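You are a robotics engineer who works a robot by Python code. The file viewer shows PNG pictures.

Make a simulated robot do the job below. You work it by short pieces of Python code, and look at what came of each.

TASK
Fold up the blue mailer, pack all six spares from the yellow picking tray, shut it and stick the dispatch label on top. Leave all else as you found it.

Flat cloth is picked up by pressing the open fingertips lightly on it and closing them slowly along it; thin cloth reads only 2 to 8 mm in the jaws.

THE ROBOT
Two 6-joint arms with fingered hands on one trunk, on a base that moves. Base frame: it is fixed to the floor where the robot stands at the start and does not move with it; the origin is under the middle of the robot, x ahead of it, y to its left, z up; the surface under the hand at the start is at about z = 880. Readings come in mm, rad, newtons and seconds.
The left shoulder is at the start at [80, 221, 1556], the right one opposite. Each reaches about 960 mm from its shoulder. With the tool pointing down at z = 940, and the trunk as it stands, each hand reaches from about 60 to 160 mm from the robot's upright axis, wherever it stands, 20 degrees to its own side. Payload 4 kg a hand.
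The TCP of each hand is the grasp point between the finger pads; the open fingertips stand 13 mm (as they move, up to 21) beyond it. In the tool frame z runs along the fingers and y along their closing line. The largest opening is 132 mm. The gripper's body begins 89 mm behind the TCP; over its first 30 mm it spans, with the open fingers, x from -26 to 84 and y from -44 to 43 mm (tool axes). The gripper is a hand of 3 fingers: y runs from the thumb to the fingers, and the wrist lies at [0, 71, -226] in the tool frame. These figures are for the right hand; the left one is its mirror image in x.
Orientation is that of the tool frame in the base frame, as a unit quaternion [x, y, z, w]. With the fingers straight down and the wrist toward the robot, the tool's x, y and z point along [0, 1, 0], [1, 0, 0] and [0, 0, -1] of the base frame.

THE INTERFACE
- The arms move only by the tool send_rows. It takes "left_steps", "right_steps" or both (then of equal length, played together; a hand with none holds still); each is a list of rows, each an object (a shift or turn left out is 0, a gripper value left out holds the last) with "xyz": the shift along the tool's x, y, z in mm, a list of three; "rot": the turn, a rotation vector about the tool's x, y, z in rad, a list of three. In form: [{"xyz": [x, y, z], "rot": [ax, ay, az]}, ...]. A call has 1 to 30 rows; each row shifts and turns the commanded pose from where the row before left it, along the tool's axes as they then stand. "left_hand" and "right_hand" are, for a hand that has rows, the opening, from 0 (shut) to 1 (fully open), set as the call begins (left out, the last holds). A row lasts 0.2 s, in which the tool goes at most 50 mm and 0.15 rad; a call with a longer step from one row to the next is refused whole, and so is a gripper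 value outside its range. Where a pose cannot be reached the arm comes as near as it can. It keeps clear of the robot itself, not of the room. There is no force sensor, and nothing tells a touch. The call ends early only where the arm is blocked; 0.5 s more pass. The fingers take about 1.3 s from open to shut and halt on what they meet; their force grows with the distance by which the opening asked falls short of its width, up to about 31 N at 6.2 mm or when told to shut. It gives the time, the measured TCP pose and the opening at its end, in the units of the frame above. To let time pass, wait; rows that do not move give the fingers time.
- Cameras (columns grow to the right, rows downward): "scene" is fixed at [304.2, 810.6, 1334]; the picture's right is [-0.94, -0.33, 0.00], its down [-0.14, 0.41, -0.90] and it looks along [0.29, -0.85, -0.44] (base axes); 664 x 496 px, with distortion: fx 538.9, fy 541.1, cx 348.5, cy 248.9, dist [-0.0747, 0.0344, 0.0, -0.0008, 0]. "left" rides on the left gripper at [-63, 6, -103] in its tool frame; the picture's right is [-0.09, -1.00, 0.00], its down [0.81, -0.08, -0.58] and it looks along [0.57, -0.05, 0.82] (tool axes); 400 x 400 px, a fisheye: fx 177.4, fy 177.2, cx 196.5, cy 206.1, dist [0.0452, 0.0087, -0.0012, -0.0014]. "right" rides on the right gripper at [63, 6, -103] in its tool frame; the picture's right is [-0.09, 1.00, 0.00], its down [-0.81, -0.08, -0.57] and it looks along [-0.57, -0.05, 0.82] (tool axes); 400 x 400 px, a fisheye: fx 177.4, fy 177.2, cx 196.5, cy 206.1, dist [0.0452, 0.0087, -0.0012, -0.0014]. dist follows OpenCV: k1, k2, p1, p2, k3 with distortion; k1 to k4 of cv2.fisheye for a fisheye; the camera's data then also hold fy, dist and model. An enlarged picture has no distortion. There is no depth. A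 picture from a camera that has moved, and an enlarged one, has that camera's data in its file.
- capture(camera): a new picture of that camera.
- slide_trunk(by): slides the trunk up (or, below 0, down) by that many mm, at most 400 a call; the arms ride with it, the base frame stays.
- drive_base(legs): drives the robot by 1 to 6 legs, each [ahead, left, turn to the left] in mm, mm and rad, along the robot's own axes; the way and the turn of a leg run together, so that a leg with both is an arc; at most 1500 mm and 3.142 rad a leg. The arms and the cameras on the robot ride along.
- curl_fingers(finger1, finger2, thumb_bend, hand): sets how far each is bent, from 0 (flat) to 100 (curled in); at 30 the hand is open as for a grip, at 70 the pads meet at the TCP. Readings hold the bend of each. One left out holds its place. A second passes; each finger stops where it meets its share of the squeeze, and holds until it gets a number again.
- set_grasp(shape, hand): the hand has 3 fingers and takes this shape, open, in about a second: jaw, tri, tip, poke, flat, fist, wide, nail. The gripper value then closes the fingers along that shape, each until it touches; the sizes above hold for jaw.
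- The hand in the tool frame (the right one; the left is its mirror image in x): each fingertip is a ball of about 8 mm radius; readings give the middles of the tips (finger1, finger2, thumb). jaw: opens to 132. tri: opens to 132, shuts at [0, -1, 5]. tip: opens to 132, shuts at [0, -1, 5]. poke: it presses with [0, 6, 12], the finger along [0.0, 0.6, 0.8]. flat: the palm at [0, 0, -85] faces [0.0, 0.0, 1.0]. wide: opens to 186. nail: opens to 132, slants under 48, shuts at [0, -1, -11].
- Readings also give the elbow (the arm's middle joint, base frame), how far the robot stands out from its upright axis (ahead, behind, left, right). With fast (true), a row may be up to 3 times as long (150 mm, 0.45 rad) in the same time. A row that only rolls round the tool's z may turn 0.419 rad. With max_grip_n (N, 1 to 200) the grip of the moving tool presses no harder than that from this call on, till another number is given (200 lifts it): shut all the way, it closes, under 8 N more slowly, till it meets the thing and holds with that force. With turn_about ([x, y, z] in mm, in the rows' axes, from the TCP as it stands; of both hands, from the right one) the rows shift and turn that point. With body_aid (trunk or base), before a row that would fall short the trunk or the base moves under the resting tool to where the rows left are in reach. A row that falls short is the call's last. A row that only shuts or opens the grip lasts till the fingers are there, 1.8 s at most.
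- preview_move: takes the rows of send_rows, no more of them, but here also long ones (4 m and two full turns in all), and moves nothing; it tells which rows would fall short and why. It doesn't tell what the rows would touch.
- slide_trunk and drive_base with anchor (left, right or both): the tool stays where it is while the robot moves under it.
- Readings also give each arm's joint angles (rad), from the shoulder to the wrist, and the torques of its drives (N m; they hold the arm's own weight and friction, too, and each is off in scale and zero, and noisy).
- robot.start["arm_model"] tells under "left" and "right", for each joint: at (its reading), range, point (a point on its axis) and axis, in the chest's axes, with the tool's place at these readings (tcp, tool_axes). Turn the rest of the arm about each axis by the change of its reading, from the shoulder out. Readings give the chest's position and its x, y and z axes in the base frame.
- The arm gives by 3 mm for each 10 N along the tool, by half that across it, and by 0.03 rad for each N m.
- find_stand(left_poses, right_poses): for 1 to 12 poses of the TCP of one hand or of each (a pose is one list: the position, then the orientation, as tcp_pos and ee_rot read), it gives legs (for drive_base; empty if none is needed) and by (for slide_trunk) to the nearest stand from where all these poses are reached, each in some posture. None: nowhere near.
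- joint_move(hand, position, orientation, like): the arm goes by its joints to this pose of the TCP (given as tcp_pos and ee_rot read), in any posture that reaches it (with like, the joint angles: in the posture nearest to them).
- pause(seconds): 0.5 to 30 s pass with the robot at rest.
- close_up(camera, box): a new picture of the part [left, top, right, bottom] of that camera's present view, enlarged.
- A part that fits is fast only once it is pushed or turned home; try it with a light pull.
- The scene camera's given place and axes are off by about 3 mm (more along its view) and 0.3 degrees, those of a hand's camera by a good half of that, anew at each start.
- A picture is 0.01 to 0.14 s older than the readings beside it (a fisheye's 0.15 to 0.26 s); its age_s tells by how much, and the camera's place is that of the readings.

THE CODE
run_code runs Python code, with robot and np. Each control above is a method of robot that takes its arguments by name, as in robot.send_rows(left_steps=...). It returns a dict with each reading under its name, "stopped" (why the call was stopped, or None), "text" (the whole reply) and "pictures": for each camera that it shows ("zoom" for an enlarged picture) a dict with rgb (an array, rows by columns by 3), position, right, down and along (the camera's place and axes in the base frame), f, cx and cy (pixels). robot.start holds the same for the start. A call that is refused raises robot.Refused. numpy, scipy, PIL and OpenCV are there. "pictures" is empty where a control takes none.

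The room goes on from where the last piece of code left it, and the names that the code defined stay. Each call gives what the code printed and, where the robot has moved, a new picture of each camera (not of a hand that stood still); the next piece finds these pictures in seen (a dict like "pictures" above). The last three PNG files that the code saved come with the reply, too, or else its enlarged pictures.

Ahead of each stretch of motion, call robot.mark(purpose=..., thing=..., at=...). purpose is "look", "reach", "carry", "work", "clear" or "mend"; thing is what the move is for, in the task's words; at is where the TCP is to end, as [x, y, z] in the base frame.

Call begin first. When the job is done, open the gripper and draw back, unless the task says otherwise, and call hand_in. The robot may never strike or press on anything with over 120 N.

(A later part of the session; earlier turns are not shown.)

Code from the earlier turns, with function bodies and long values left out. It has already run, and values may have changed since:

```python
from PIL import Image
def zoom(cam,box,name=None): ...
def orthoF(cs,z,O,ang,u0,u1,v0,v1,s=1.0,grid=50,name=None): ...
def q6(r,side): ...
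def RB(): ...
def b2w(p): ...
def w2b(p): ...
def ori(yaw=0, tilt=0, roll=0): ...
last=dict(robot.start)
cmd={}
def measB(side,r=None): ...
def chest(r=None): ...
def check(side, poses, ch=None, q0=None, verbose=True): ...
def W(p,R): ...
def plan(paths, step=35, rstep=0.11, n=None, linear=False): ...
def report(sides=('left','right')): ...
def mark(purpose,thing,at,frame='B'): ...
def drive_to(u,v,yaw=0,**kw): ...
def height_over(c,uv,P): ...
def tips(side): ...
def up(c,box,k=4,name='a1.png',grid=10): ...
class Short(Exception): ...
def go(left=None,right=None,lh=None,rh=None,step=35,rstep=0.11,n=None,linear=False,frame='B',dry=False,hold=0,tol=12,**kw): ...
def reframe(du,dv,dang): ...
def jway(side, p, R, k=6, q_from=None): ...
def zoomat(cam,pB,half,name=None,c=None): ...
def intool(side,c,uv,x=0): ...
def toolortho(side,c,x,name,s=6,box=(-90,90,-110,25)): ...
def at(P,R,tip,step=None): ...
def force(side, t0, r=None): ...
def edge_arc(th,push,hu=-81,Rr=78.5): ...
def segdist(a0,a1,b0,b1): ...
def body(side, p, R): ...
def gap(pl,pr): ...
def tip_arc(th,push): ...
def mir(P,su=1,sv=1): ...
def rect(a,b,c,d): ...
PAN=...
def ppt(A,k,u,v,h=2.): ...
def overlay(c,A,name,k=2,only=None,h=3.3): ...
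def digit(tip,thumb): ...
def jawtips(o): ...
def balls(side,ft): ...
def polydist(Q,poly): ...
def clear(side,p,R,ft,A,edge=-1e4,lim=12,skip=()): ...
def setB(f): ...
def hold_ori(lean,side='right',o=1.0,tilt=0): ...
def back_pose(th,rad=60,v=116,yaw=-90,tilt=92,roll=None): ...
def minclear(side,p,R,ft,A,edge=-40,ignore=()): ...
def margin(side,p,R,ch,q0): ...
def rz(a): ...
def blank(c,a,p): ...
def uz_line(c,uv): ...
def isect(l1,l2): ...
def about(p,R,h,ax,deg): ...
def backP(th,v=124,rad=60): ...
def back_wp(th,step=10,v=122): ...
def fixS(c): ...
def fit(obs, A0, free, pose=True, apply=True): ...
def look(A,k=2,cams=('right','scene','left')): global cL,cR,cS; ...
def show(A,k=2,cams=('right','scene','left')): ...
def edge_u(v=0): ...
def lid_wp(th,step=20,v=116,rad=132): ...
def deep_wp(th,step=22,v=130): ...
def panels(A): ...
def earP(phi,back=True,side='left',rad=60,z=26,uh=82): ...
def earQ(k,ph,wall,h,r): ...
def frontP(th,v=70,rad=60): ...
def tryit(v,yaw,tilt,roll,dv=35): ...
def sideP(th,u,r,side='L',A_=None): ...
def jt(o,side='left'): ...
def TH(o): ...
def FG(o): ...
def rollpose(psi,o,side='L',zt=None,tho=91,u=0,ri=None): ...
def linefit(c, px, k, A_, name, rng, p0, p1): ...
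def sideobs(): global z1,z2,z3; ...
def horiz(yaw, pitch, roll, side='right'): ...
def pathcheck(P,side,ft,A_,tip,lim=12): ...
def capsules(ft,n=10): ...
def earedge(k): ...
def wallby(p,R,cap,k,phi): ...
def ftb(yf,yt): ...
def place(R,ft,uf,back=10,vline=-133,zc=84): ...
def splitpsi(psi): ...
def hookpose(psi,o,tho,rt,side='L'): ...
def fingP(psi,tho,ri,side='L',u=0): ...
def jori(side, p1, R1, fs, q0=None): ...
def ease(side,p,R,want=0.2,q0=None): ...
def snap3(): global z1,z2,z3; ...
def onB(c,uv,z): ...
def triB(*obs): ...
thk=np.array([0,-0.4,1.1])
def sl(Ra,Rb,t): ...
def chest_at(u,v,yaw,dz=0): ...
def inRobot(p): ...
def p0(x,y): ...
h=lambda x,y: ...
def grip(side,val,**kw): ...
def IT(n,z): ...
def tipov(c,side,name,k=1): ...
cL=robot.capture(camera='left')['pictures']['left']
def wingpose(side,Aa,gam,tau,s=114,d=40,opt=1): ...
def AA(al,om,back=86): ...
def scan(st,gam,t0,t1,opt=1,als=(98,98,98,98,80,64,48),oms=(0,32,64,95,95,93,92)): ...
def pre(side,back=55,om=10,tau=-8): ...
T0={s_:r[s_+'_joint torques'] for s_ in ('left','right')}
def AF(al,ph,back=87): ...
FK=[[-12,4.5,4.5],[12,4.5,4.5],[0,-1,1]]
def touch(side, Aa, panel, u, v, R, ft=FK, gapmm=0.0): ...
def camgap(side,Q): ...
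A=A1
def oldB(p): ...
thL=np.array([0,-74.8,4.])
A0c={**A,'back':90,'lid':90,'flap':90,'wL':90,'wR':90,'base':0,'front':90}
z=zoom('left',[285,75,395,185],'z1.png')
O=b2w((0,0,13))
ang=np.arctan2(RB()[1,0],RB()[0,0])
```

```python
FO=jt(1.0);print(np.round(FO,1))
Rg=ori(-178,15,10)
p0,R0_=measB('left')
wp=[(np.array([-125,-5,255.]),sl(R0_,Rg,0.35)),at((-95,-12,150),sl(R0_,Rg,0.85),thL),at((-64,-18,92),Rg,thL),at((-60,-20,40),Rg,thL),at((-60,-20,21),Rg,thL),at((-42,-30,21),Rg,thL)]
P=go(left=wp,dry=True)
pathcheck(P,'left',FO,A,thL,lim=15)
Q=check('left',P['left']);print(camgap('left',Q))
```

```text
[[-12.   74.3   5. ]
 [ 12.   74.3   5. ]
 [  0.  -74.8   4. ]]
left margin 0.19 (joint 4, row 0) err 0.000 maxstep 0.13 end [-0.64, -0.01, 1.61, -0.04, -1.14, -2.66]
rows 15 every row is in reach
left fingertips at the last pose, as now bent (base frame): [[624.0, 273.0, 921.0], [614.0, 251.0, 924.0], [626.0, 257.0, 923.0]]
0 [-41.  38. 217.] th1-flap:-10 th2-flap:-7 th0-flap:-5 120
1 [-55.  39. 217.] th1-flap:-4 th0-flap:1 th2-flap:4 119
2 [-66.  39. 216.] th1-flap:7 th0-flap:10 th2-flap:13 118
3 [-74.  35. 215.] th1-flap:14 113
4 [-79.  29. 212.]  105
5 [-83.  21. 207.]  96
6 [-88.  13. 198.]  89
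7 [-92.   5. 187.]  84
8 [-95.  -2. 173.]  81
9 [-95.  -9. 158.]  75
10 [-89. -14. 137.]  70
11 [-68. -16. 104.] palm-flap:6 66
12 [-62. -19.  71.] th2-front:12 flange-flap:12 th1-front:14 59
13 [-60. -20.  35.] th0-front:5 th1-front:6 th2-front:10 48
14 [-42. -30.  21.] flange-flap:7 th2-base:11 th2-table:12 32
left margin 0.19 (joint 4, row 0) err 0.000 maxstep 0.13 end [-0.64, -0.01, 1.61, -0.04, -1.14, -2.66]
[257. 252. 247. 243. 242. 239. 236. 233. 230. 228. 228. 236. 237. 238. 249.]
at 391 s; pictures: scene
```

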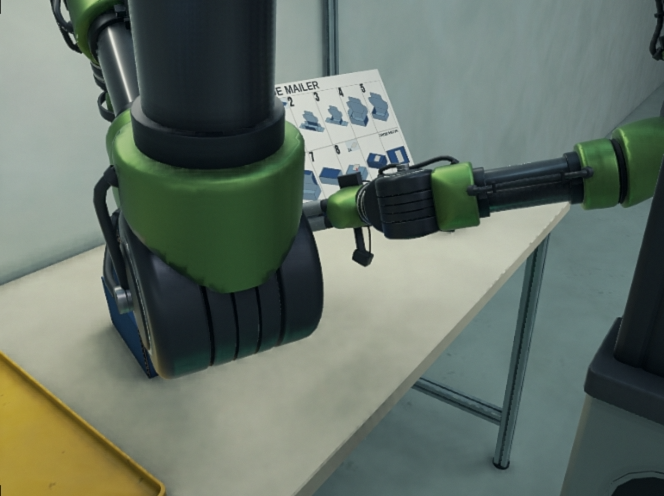

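```python
wp1=[(np.array([-72,-12,288.]),sl(R0_,Rg,0.08)),(np.array([-125,-8,268.]),sl(R0_,Rg,0.35))]
P=go(left=wp1,dry=True)
pathcheck(P,'left',FK,A,np.zeros(3),lim=20)
sv=cmd['left'];cmd['left']=P['left'][-1]
wp2=[at((-95,-12,150),sl(R0_,Rg,0.85),thL),at((-66,-18,95),Rg,thL),at((-61,-20,45),Rg,thL)]
P2=plan({'left':[W(x[0],x[1]) for x in wp2]})
pathcheck(P2,'left',FO,A,thL,lim=15)
cmd['left']=sv
```

```text
left margin 0.13 (joint 4, row 2) err 0.000 maxstep 0.09 end [-0.45, -0.01, 2.24, 0.05, -1.83, -1.97]
rows 5 every row is in reach
left fingertips at the last pose, as now bent (base frame): [[613.0, 291.0, 1145.0], [623.0, 270.0, 1152.0], [627.0, 283.0, 1146.0]]
0 [-69. -12. 287.]  133
1 [-85. -12. 288.]  134
2 [-100.  -11.  286.]  129
3 [-113.  -10.  280.]  120
4 [-125.   -8.  268.]  111
0 [-87.  22. 225.]  98
1 [-94.  14. 218.]  88
2 [-97.   8. 207.]  81
3 [-98.   2. 193.]  78
4 [-97.  -4. 177.]  79
5 [-96.  -9. 159.]  75
6 [-91. -14. 139.]  71
7 [-72. -16. 110.] palm-flap:8 67
8 [-64. -19.  78.] th2-front:12 flange-flap:12 palm-flap:14 62
9 [-61. -20.  45.] th1-front:7 th2-front:9 th0-front:11 50
at 391 s; pictures: scene
```

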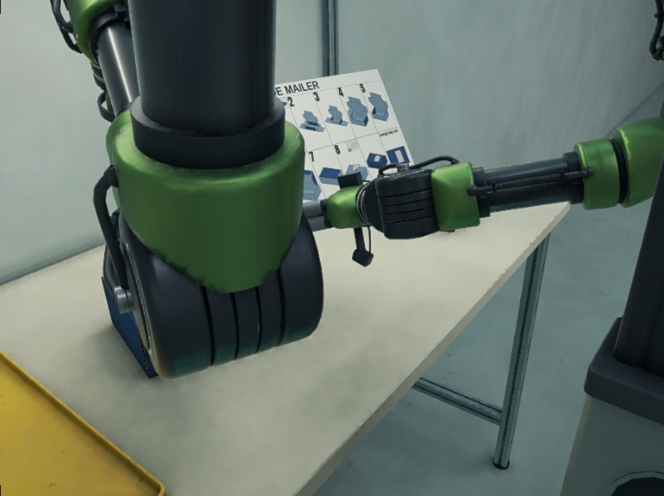

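```python
mark('reach','GASKETS carton in the mailer (to draw it clear of the front wall)',at((-61,-20,40),Rg,thL)[0])
go(left=[(np.array([-72,-12,288.]),sl(R0_,Rg,0.08)),(np.array([-120,-8,272.]),sl(R0_,Rg,0.3))])
wp2=[at((-95,-12,150),sl(R0_,Rg,0.85),thL),at((-67,-18,97),Rg,thL),at((-61,-20,40),Rg,thL)]
go(left=wp2,lh=1.0)
T0['left']=last['left_joint torques']
print(tips('left').round(1));report(['right'])
look(A,cams=('right','left'))
```

```text
left margin 0.12 (joint 4, row 1) err 0.000 maxstep 0.09 end [-0.43, -0.01, 2.24, 0.05, -1.85, -1.91]
rows 4
  left B [-120.1  -11.9  274.7] err [-0.1 -3.9  2.7] rot [-0.1 -0.2  0. ] grip 0.0 bend [73.0, 73.0, 73.0] t 392.9
left margin 0.17 (joint 4, row 0) err 0.000 maxstep 0.11 end [-0.64, -0.07, 1.74, -0.04, -1.2, -2.66]
rows 11
  left B [-132.   -19.8   65.2] err [ 0.3 -1.3  2.3] rot [-0.1 -0.2 -0. ] grip 131.7 bend [30.0, 30.0, 30.0] t 395.7
[[-205.1   -8.3   75.5]
 [-203.9  -31.8   79.4]
 [ -60.   -21.5   43.3]]
  right B [ -27.8 -126.   145.5] err [-1.4 -3.   2.5] rot [ 0.1 -0.4  0.2] grip 0.2 bend [65.0, 64.0, 80.0] t 395.7
at 396 s; pictures: scene, left, a1.png, a2.png
```

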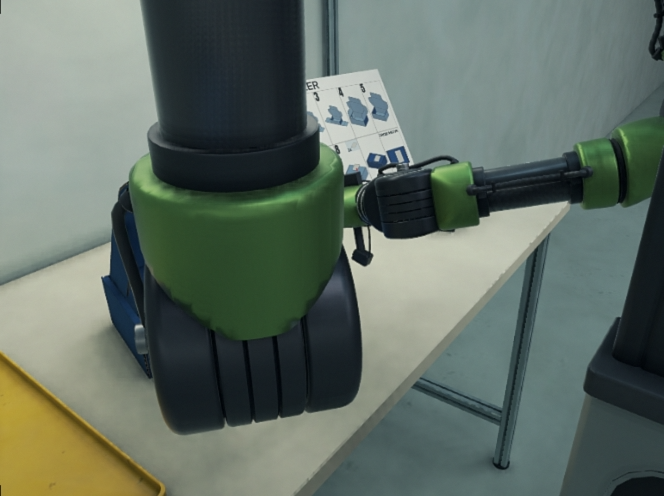

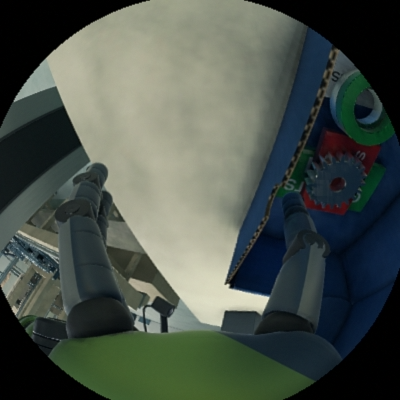

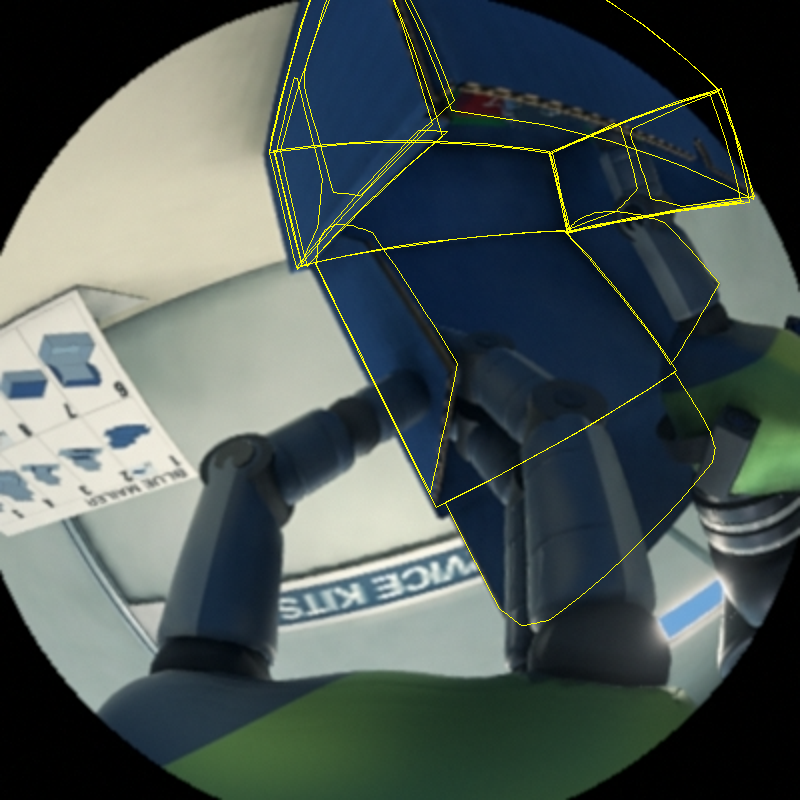

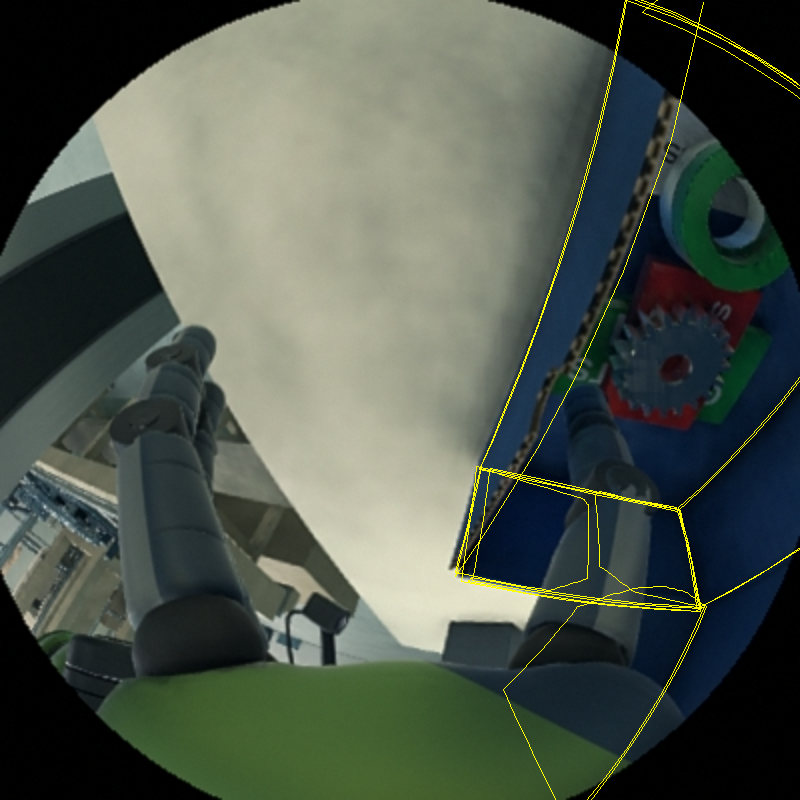

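```python
mark('work','GASKETS carton: draw it clear of the front wall',at((-42,-30,19),Rg,thL)[0])
go(left=[at((-62,-20,18),Rg,thL,12)])
print(tips('left').round(1),force('left',T0['left']).round(1));report(['right'])
```

```text
left margin 0.34 (joint 5, row 0) err 0.000 maxstep 0.03 end [-0.64, -0.07, 1.67, -0.04, -1.14, -2.66]
rows 2
  left B [-131.9  -20.7   41.4] err [ 1.4 -2.3  0.5] rot [-0.  -0.5  0.1] grip 131.6 bend [30.0, 30.0, 30.0] t 396.6
[[-205.    -9.4   51.4]
 [-203.8  -33.    55.3]
 [ -59.7  -22.4   19.8]] [0.7 0.3 1.7]
  right B [ -27.9 -126.1  145.4] err [-1.5 -3.   2.4] rot [ 0.1 -0.4  0.2] grip 0.2 bend [65.0, 64.0, 80.0] t 396.6
at 397 s; pictures: scene, left
```

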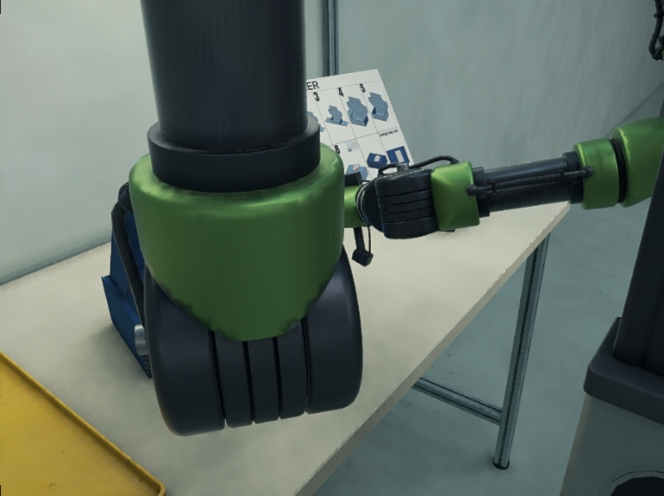

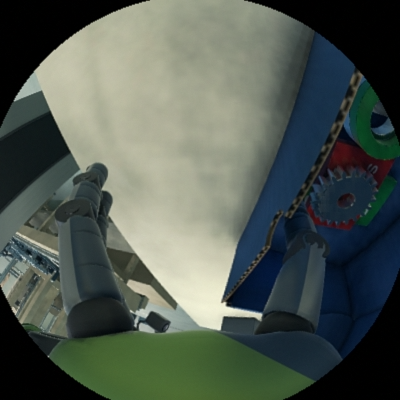

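```python
go(left=[at((-62,-20,15.5),Rg,thL,3),at((-43,-27,15.5),Rg,thL,6)],linear=True)
print(tips('left').round(1),force('left',T0['left']).round(1));report(['right'])
look(A,cams=('left',))
```

```text
left margin 0.34 (joint 5, row 4) err 0.000 maxstep 0.01 end [-0.64, -0.01, 1.61, -0.04, -1.13, -2.66]
rows 5
  left B [-113.8  -28.3   42.3] err [ 0.5 -2.9  3.9] rot [ 0.  -1.1  0.1] grip 131.9 bend [30.0, 30.0, 30.0] t 398.1
[[-187.   -17.    51.6]
 [-186.5  -41.    56.7]
 [ -41.4  -29.9   21.4]] [-1.3  0.4  3.6]
  right B [ -27.9 -126.   145.4] err [-1.6 -2.9  2.4] rot [ 0.1 -0.4  0.2] grip 0.2 bend [65.0, 64.0, 80.0] t 398.1
at 398 s; pictures: scene, left, a1.png
```

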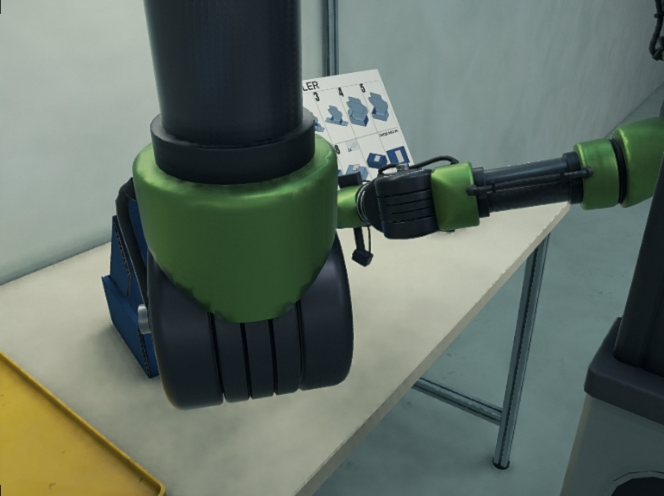

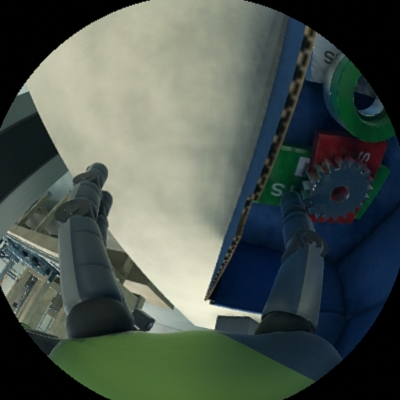

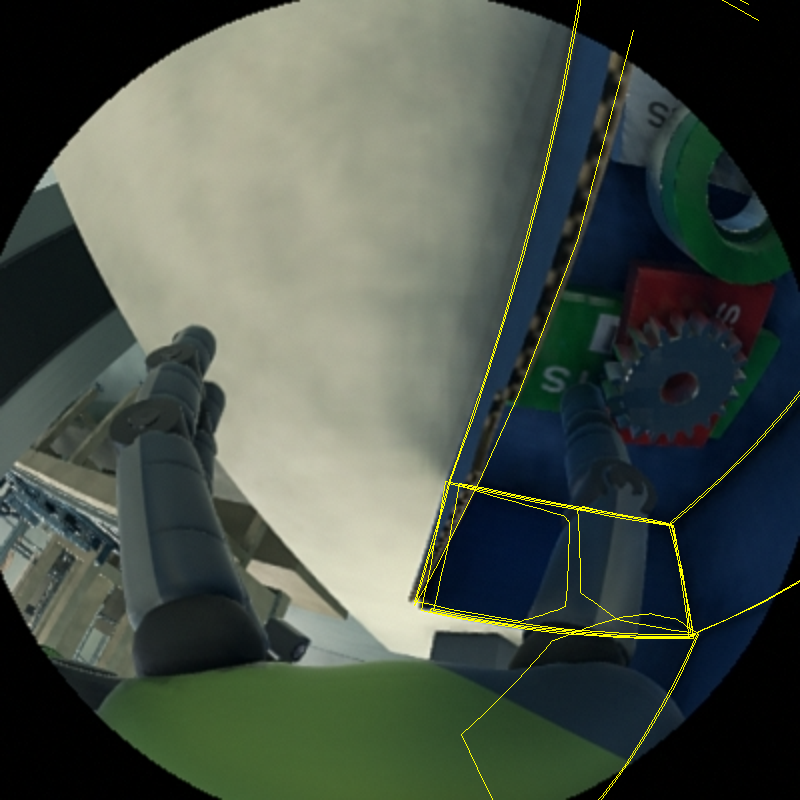

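```python
def topv(c,z=12,name='z2.png',box=(-100,100,-130,140),s=4):
    O=b2w((0,0,z));ang=np.arctan2(RB()[1,0],RB()[0,0])
    return orthoF(c,O[2],O[:2],ang,*box,s=s,grid=20,name=name)
z=zoom('left',[240,100,400,260],'z1.png')
I=topv(z)
```

```text
at 398 s; pictures: z1.png, z2.png
```

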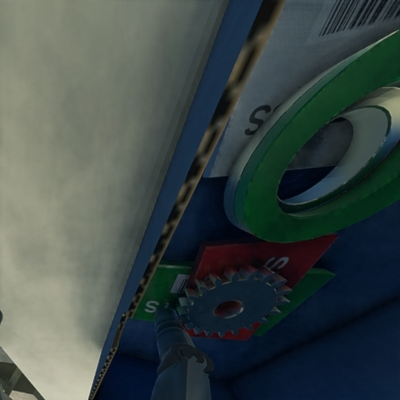

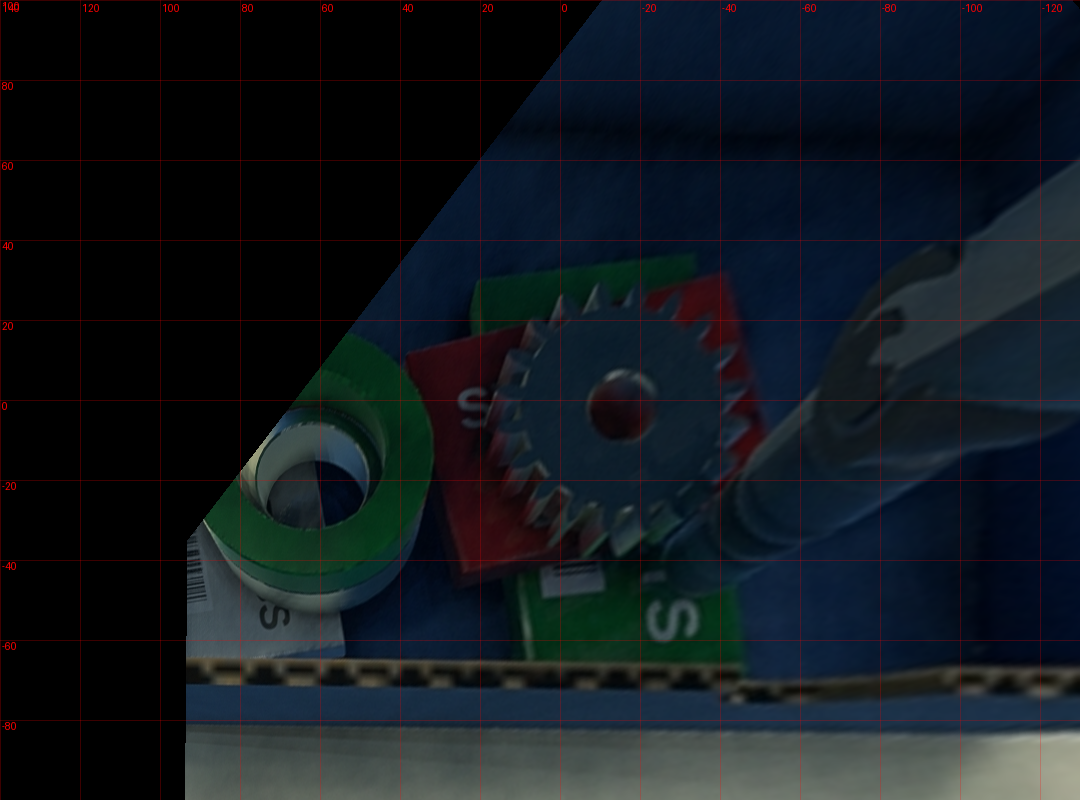

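```python
z=zoom('left',[262,165,328,231],'z1.png')
Image.fromarray(np.clip((z['rgb']/255.)**0.6*300,0,255).astype(np.uint8)).resize((900,900),Image.BICUBIC).save('z1.png')
print(np.round(digit(np.array(thL),1),1))
print(last['left_fingertips'] if 'left_fingertips' in last else [k for k in last.keys()])
```

```text
[[  0.  -33.  -88. ]
 [  0.  -52.  -46.1]
 [  0.  -64.4 -18.8]
 [  0.  -74.8   4. ]]
[[-11.9, 73.4, 6.3], [12.6, 73.9, 5.6], [0.3, -75.3, 3.2]]
at 398 s; pictures: z1.png
```

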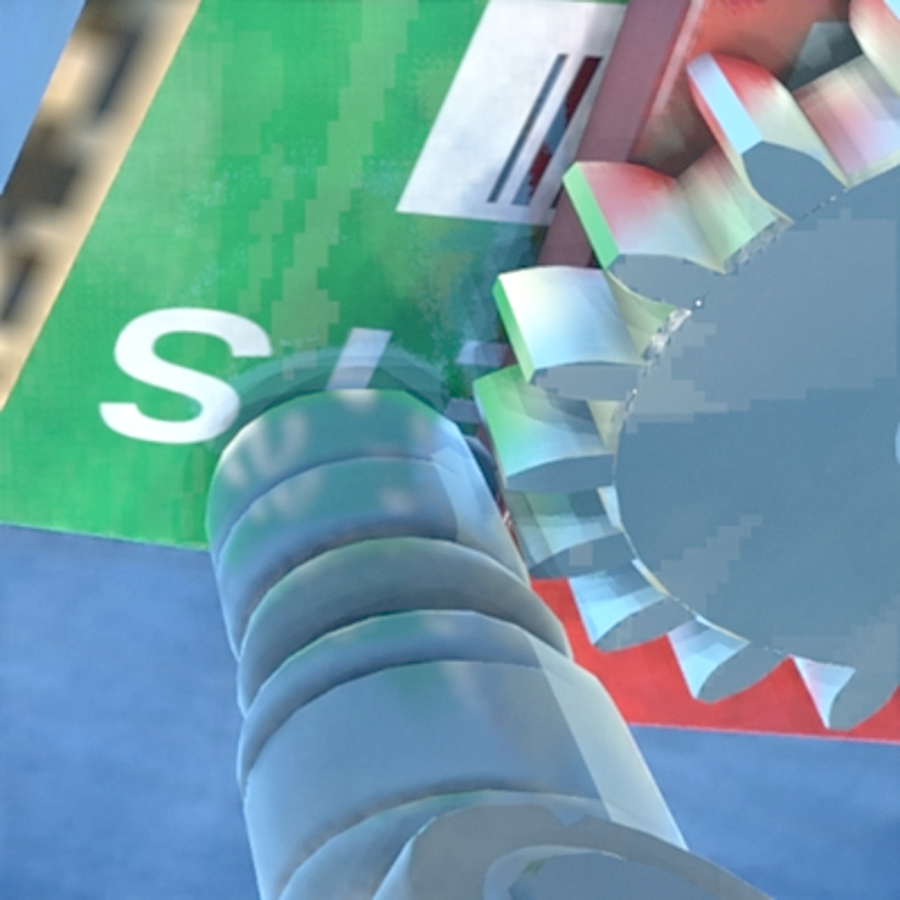

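```python
Af={**A,'front':83}
for tl in (6,3,0,-3):
  for u in (-50,-46,-42):
    R=ori(-176,tl,10);p,_=at((u,-12,20),R,thL)
    print(tl,u,clear('left',p,R,FO,Af,lim=12),gap(W(p,R),cmd['right'])[0])
obs=[]
print(onB(cL,[h(555,292),h(612,55),h(490,420)],81).round(1))
```

```text
6 -50 th0-front:4 th1-front:8 th2-base:9 th2-table:12 55
6 -46 th0-front:8 th2-base:9 th1-front:12 th2-table:12 53
6 -42 th2-base:10 th0-front:11 th2-table:12 52
3 -50 th0-front:1 th1-front:5 th2-base:9 th2-table:12 56
3 -46 th0-front:4 th2-base:9 th1-front:9 th2-table:12 55
3 -42 th0-front:8 th2-base:10 th2-table:12 54
0 -50 th0-front:-3 th1-front:2 f12-table:8 th2-base:9 th2-table:12 58
0 -46 th0-front:0 th1-front:6 f12-table:8 th2-base:9 th2-table:12 57
0 -42 th0-front:4 f12-table:8 th2-base:10 th1-front:10 th2-table:12 55
-3 -50 th0-front:-7 th1-front:-1 f12-table:1 f22-table:5 th2-base:9 th2-table:12 58
-3 -46 th0-front:-4 f12-table:1 th1-front:3 f22-table:5 th2-base:9 th2-table:12 59
-3 -42 th0-front:0 f12-table:1 f22-table:5 th1-front:7 th2-base:10 th2-table:12 57
[[-85.4  33.2  81. ]
 [-86.7  64.5  81. ]
 [-88.    6.5  81. ]]
at 398 s; pictures: none, as the robot has not moved
```

```python
Rg2=ori(-176,1,10)
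mark('mend','GASKETS carton: draw it clear of the front wall',at((-30,-13,19),Rg2,thL)[0])
go(left=[at((-46,-24,24),sl(Rg,Rg2,0.3),thL,10),at((-48,-11,24),Rg2,thL,10),at((-48,-10,14.5),Rg2,thL,5),at((-31,-10,14.5),Rg2,thL,5)],linear=True)
print(tips('left').round(1),force('left',T0['left']).round(1));report(['right'])
z=zoom('left',[240,100,400,260]);I=topv(z)
```

```text
left margin 0.42 (joint 5, row 0) err 0.000 maxstep 0.11 end [-0.68, -0.13, 1.64, -0.25, -0.86, -2.47]
rows 8
  left B [-106.   -16.9   22.1] err [-0.4 -2.6  2.4] rot [-0.2 -0.9  0.1] grip 132.0 bend [30.0, 30.0, 30.0] t 400.4
[[-180.   -11.3   13.9]
 [-177.1  -35.1   18.5]
 [ -30.9  -12.6   18.9]] [-2.7 -0.7  5. ]
  right B [ -28.  -126.   145.4] err [-1.7 -3.   2.4] rot [ 0.1 -0.4  0.2] grip 0.2 bend [65.0, 64.0, 81.0] t 400.4
at 400 s; pictures: scene, left, z2.png
```

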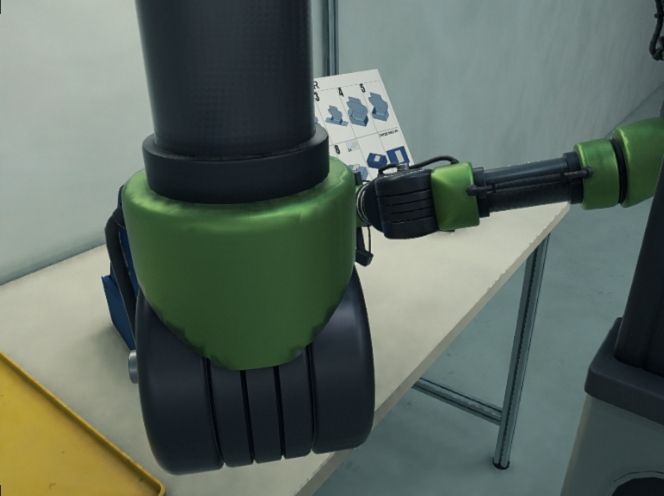

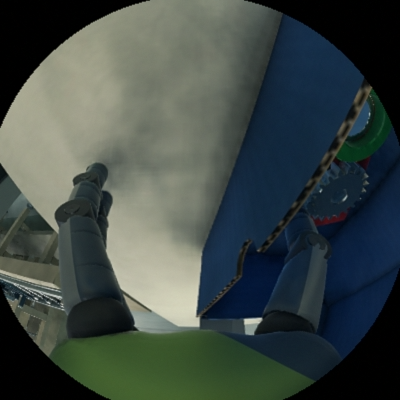

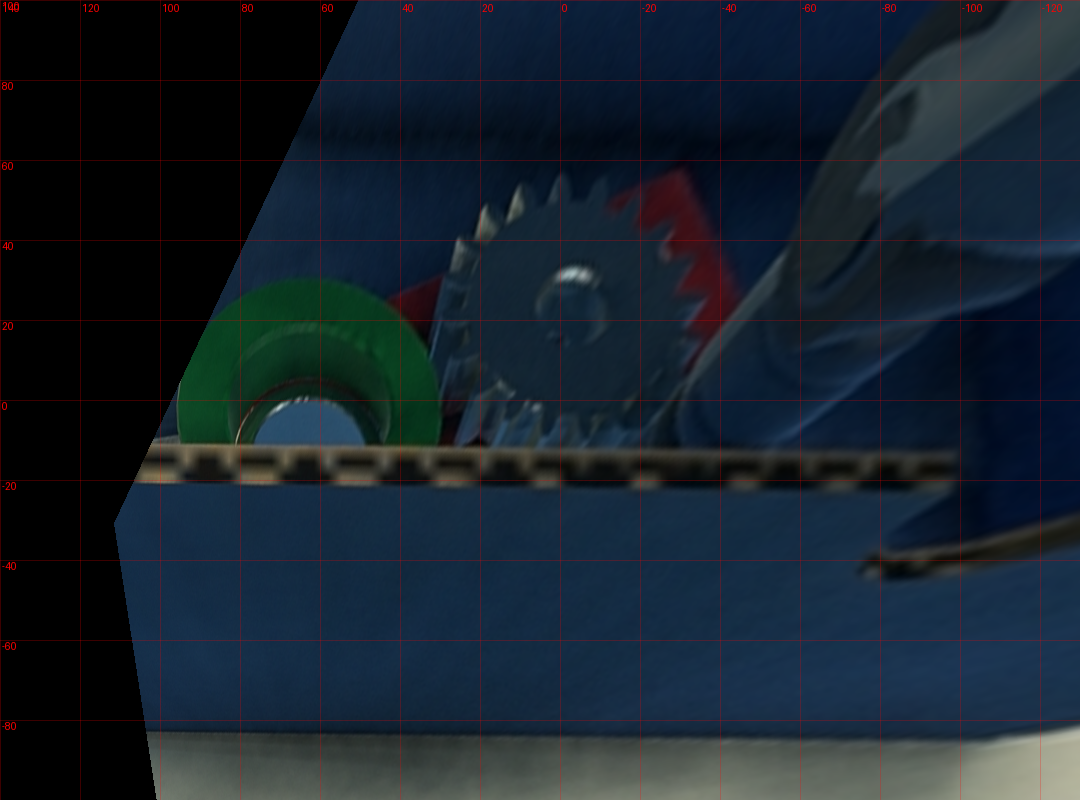

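```python
R3=ori(-176,12,3)
mark('reach','O-RINGS pack in the mailer (to draw it clear of the left wall)',at((-52,20,62),R3,thL)[0])
wp=[at((-36,-10,30),Rg2,thL,15),at((-52,20,62),R3,thL)]
P=go(left=wp,dry=True);pathcheck(P,'left',FO,Af,thL,lim=12)
go(left=wp)
look(A,cams=('left',))
z=zoom('left',[240,100,400,260]);I=topv(z,11)
```

```text
left margin 0.35 (joint 5, row 3) err 0.000 maxstep 0.14 end [-0.63, -0.08, 1.81, -0.17, -1.27, -2.66]
rows 4 every row is in reach
left fingertips at the last pose, as now bent (base frame): [[580.0, 348.0, 971.0], [568.0, 328.0, 973.0], [701.0, 268.0, 944.0]]
0 [-35. -11.  25.]  53
1 [-38.  -7.  36.]  53
2 [-44.   3.  47.]  59
3 [-52.  20.  62.]  74
left margin 0.35 (joint 5, row 3) err 0.000 maxstep 0.14 end [-0.63, -0.08, 1.81, -0.17, -1.27, -2.66]
rows 4
  left B [-123.8   12.2   82.5] err [ 0.5 -3.8  1.1] rot [-0.1 -0.4  0.2] grip 132.0 bend [30.0, 30.0, 23.0] t 401.7
at 402 s; pictures: scene, left, a1.png, z2.png
```

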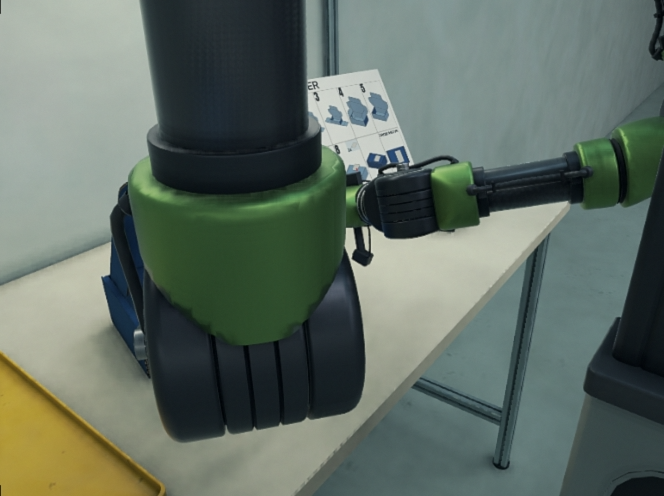

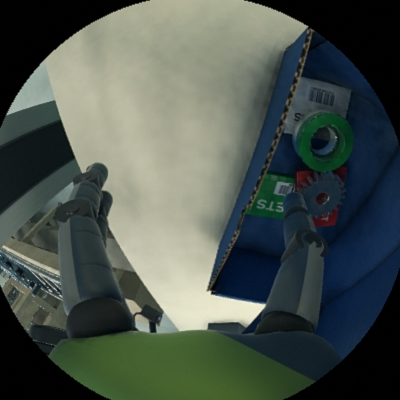

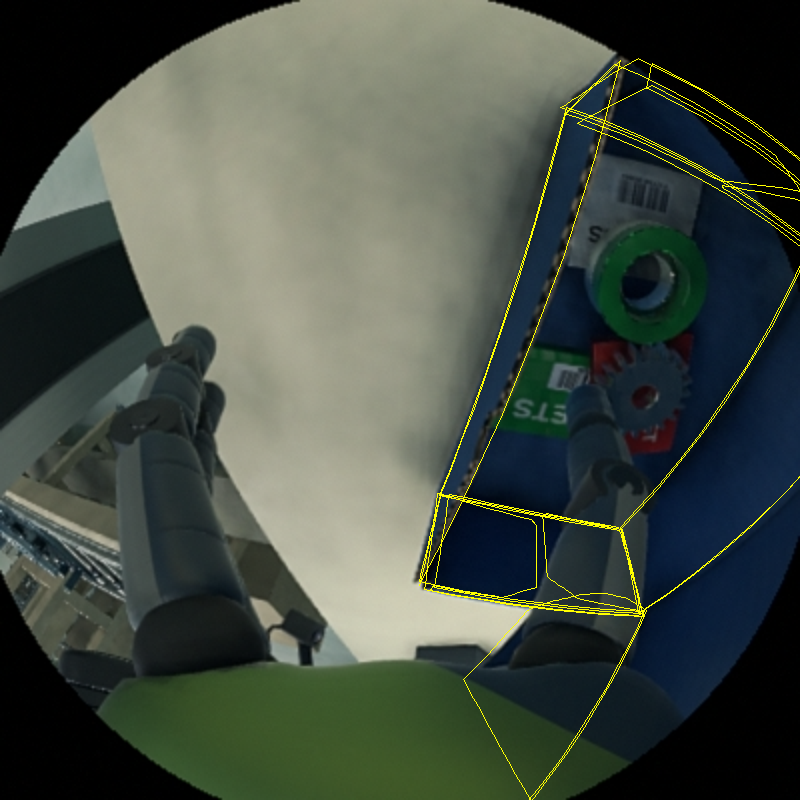

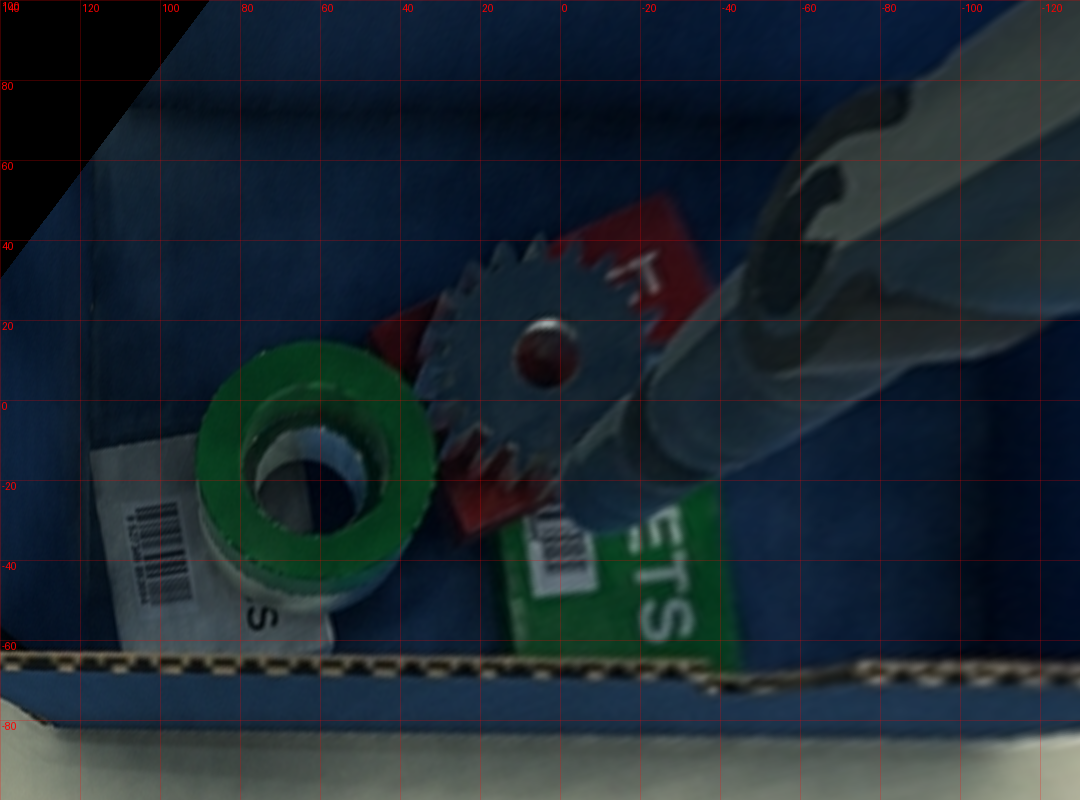

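```python
Af={**A,'front':85}
q0=q6(last,'left')
def scanT(pt,ys,ts,rs,ignore=()):
    out=[]
    for y in ys:
      for t in ts:
        for r in rs:
            R=ori(y,t,r);p,_=at(pt,R,thL)
            N,C,rr=balls('left',FO);C=p+C@R.T
            d=min((polydist((C-tt)@Rp,PAN[k][0])-rr).min() for k,(Rp,tt) in panels(Af).items() if k!='base')
            m=margin('left',*W(p,R),chest(),q0);m=m[0] if isinstance(m,tuple) else m
            out.append((round(float(d),1),y,t,r,round(float(m),2),gap(W(p,R),cmd['right'])[0]))
    out=[o for o in out if o[4]>0.08 and o[5]>12]
    out.sort(key=lambda o:-o[0]);print(pt,out[:7])
for pt in [(-64,30,12),(-64,-50,12),(-69,109,12),(-45,109,12),(-20,109,12)]:
    scanT(pt,(-190,-176,-160,-145),(0,5,10,15,20,25),(-20,-12,-5,3,10,18))
```

```text
(-64, 30, 12) []
(-64, -50, 12) []
(-69, 109, 12) []
(-45, 109, 12) []
(-20, 109, 12) []
at 402 s; pictures: none, as the robot has not moved
```

```python
R=ori(-176,15,3);p,_=at((-64,30,12),R,thL)
print(margin('left',*W(p,R),chest(),q0),gap(W(p,R),cmd['right']))
```

```text
(-1, array([-0.1,  1.9,  0.2,  0.3, -1. , -3.9])) (78, 'palm', 'fing')
at 402 s; pictures: none, as the robot has not moved
```

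```python
def scanT(pt,ys,ts,rs,ignore=(),Ax=None):
    out=[];Ax=Ax or Af
    for y in ys:
      for t in ts:
        for r in rs:
            R=ori(y,t,r);p,_=at(pt,R,thL)
            N,C,rr=balls('left',FO);C=p+C@R.T
            d=min((polydist((C-tt)@Rp,PAN[k][0])-rr)[[n!='th2' for n in N]].min() for k,(Rp,tt) in panels(Ax).items() if k!='base')
            d=min(d,(C[:,2]-rr)[[n[0]=='f' for n in N]].min())
            m=margin('left',p,R,chest(),q0)[0]
            out.append((round(float(d),1),y,t,r,round(float(m),2),gap(W(p,R),cmd['right'])[0]))
    out=[o for o in out if o[4]>0.08 and o[5]>12]
    out.sort(key=lambda o:-o[0]);print(pt,out[:7])
for pt in [(-64,30,12),(-64,-50,12),(-69,109,12),(-45,109,12),(-20,109,12)]:
    scanT(pt,(-190,-176,-160,-145),(0,5,10,15,20,25),(-20,-12,-5,3,10,18))
```

```text
(-64, 30, 12) [(4.4, -176, 20, -5, 0.36, 56), (4.2, -176, 20, -12, 0.42, 39), (3.8, -176, 20, 3, 0.29, 75), (3.4, -145, 15, -5, 0.54, 36), (3.3, -160, 15, -12, 0.56, 25), (3.1, -176, 20, 10, 0.21, 93), (3.1, -160, 20, 3, 0.62, 68)]
(-64, -50, 12) [(3.1, -176, 20, 10, 0.42, 16), (2.2, -160, 25, 18, 0.64, 30), (2.1, -176, 20, 18, 0.33, 35), (-0.1, -190, 15, 10, 0.14, 26), (-0.4, -190, 20, 10, 0.11, 20), (-3.1, -145, 25, 18, 0.81, 25), (-3.2, -176, 15, 10, 0.48, 19)]
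(-69, 109, 12) [(1.0, -160, 15, -20, 0.54, 48), (1.0, -160, 20, -5, 0.47, 117), (0.3, -176, 20, -20, 0.3, 65), (-0.2, -176, 20, -12, 0.23, 101), (-0.6, -176, 20, -5, 0.16, 131), (-1.6, -145, 15, -5, 0.6, 95), (-1.7, -160, 15, -12, 0.56, 82)]
(-45, 109, 12) [(9.4, -160, 5, -20, 0.68, 37), (7.8, -145, 5, -12, 0.61, 43), (7.7, -176, 10, -20, 0.36, 65), (7.7, -176, 15, -20, 0.32, 63), (6.5, -160, 5, -12, 0.67, 69), (5.9, -160, 10, -12, 0.6, 72), (5.5, -145, 5, -5, 0.71, 68)]
(-20, 109, 12) [(7.6, -176, 5, -20, 0.39, 63), (7.0, -176, 10, -20, 0.34, 60), (6.5, -160, 5, -12, 0.65, 63), (4.5, -176, 5, -12, 0.32, 94), (2.9, -160, 5, -5, 0.62, 90), (2.4, -145, 0, 3, 0.89, 80), (2.0, -160, 0, -5, 0.7, 86)]
at 402 s; pictures: none, as the robot has not moved
```

```python
Ra=ori(-175,20,2);Rb=ori(-175,20,12)
wp=[at((-62,28,48),sl(R3,Ra,0.8),thL,20),at((-63.5,32,12.5),Ra,thL,15)]
P=go(left=wp,dry=True);pathcheck(P,'left',FO,Af,thL,lim=10)
mark('mend','GASKETS carton: push it clear of the front wall',at((-63,-42,12),Rb,thL)[0])
go(left=wp)
print(tips('left').round(1),force('left',T0['left']).round(1))
z=zoom('left',[240,100,400,260]);I=topv(z,11)
```

```text
left margin 0.31 (joint 5, row 2) err 0.000 maxstep 0.05 end [-0.58, -0.03, 1.64, -0.12, -1.29, -2.69]
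rows 4 every row is in reach
left fingertips at the last pose, as now bent (base frame): [[580.0, 360.0, 942.0], [568.0, 339.0, 943.0], [699.0, 283.0, 894.0]]
0 [-61.  27.  51.] flange-flap:9 th1-front:10 76
1 [-63.  29.  41.] flange-flap:5 th1-front:7 th2-front:9 76
2 [-64.  31.  29.] th0-front:5 th1-front:5 th2-front:7 flange-flap:7 75
3 [-63.  32.  12.] th2-base:2 th0-front:4 th2-table:4 th1-front:5 th2-front:7 flange-flap:7 74
left margin 0.31 (joint 5, row 2) err 0.000 maxstep 0.05 end [-0.58, -0.03, 1.64, -0.12, -1.29, -2.69]
rows 4
  left B [-130.4   25.8   42.5] err [ 1.8 -1.2  0.7] rot [ 0.2 -0.1  0. ] grip 132.0 bend [30.0, 30.0, 23.0] t 403.1
[[-202.4   32.1   61.1]
 [-201.1    7.7   62.4]
 [ -60.5   30.9   13.3]] [ 0.3 -0.4 -0.7]
at 403 s; pictures: scene, left, z2.png
```

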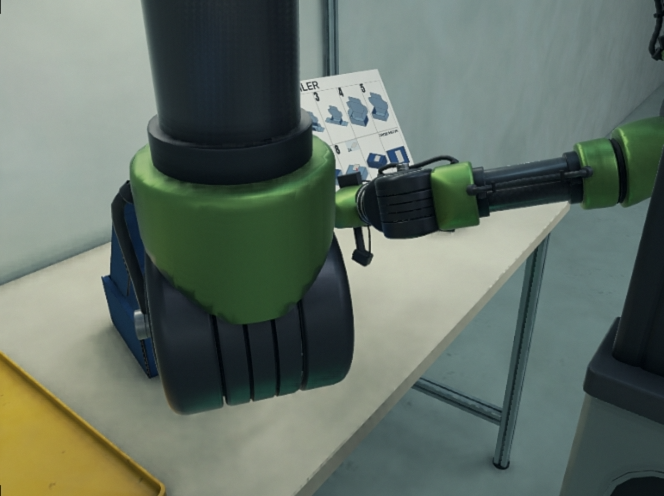

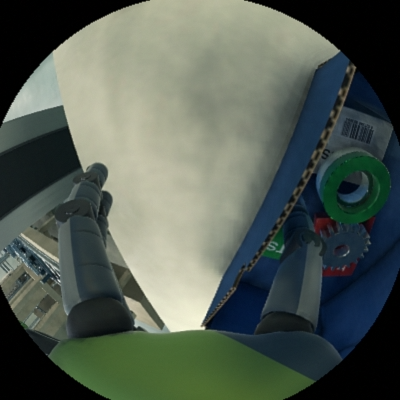

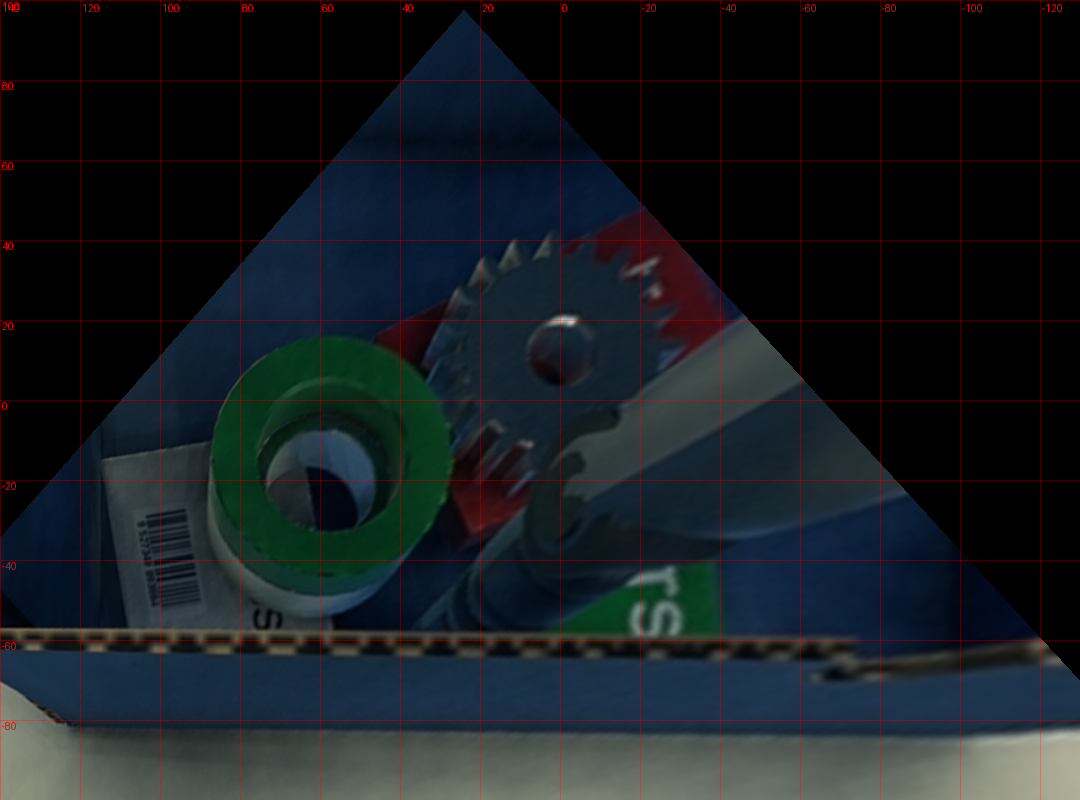

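```python
T0['left']=last['left_joint torques']
go(left=[at((-64,20,11),sl(Ra,Rb,0.15),thL,10),at((-64,-42,11),Rb,thL,10)],linear=True)
print(tips('left').round(1),force('left',T0['left']).round(1));report(['right'])
look(A,cams=('left',))
z=zoom('left',[240,100,400,260]);I=topv(z,11)
```

```text
left margin 0.33 (joint 5, row 0) err 0.000 maxstep 0.02 end [-0.66, -0.01, 1.6, 0.01, -1.19, -2.6]
rows 7
  left B [-132.   -45.    40.4] err [ 1.2 -3.   0.7] rot [ 0.3 -0.4  0.2] grip 132.0 bend [30.0, 30.0, 30.0] t 405.0
[[-204.4  -36.    56.2]
 [-203.   -59.7   61.7]
 [ -62.3  -44.8   12.8]] [0.2 1.5 0.1]
  right B [ -27.7 -126.1  145.4] err [-1.4 -3.   2.4] rot [ 0.2 -0.3  0.2] grip 0.2 bend [65.0, 64.0, 81.0] t 405.0
at 405 s; pictures: scene, left, a1.png, z2.png
```

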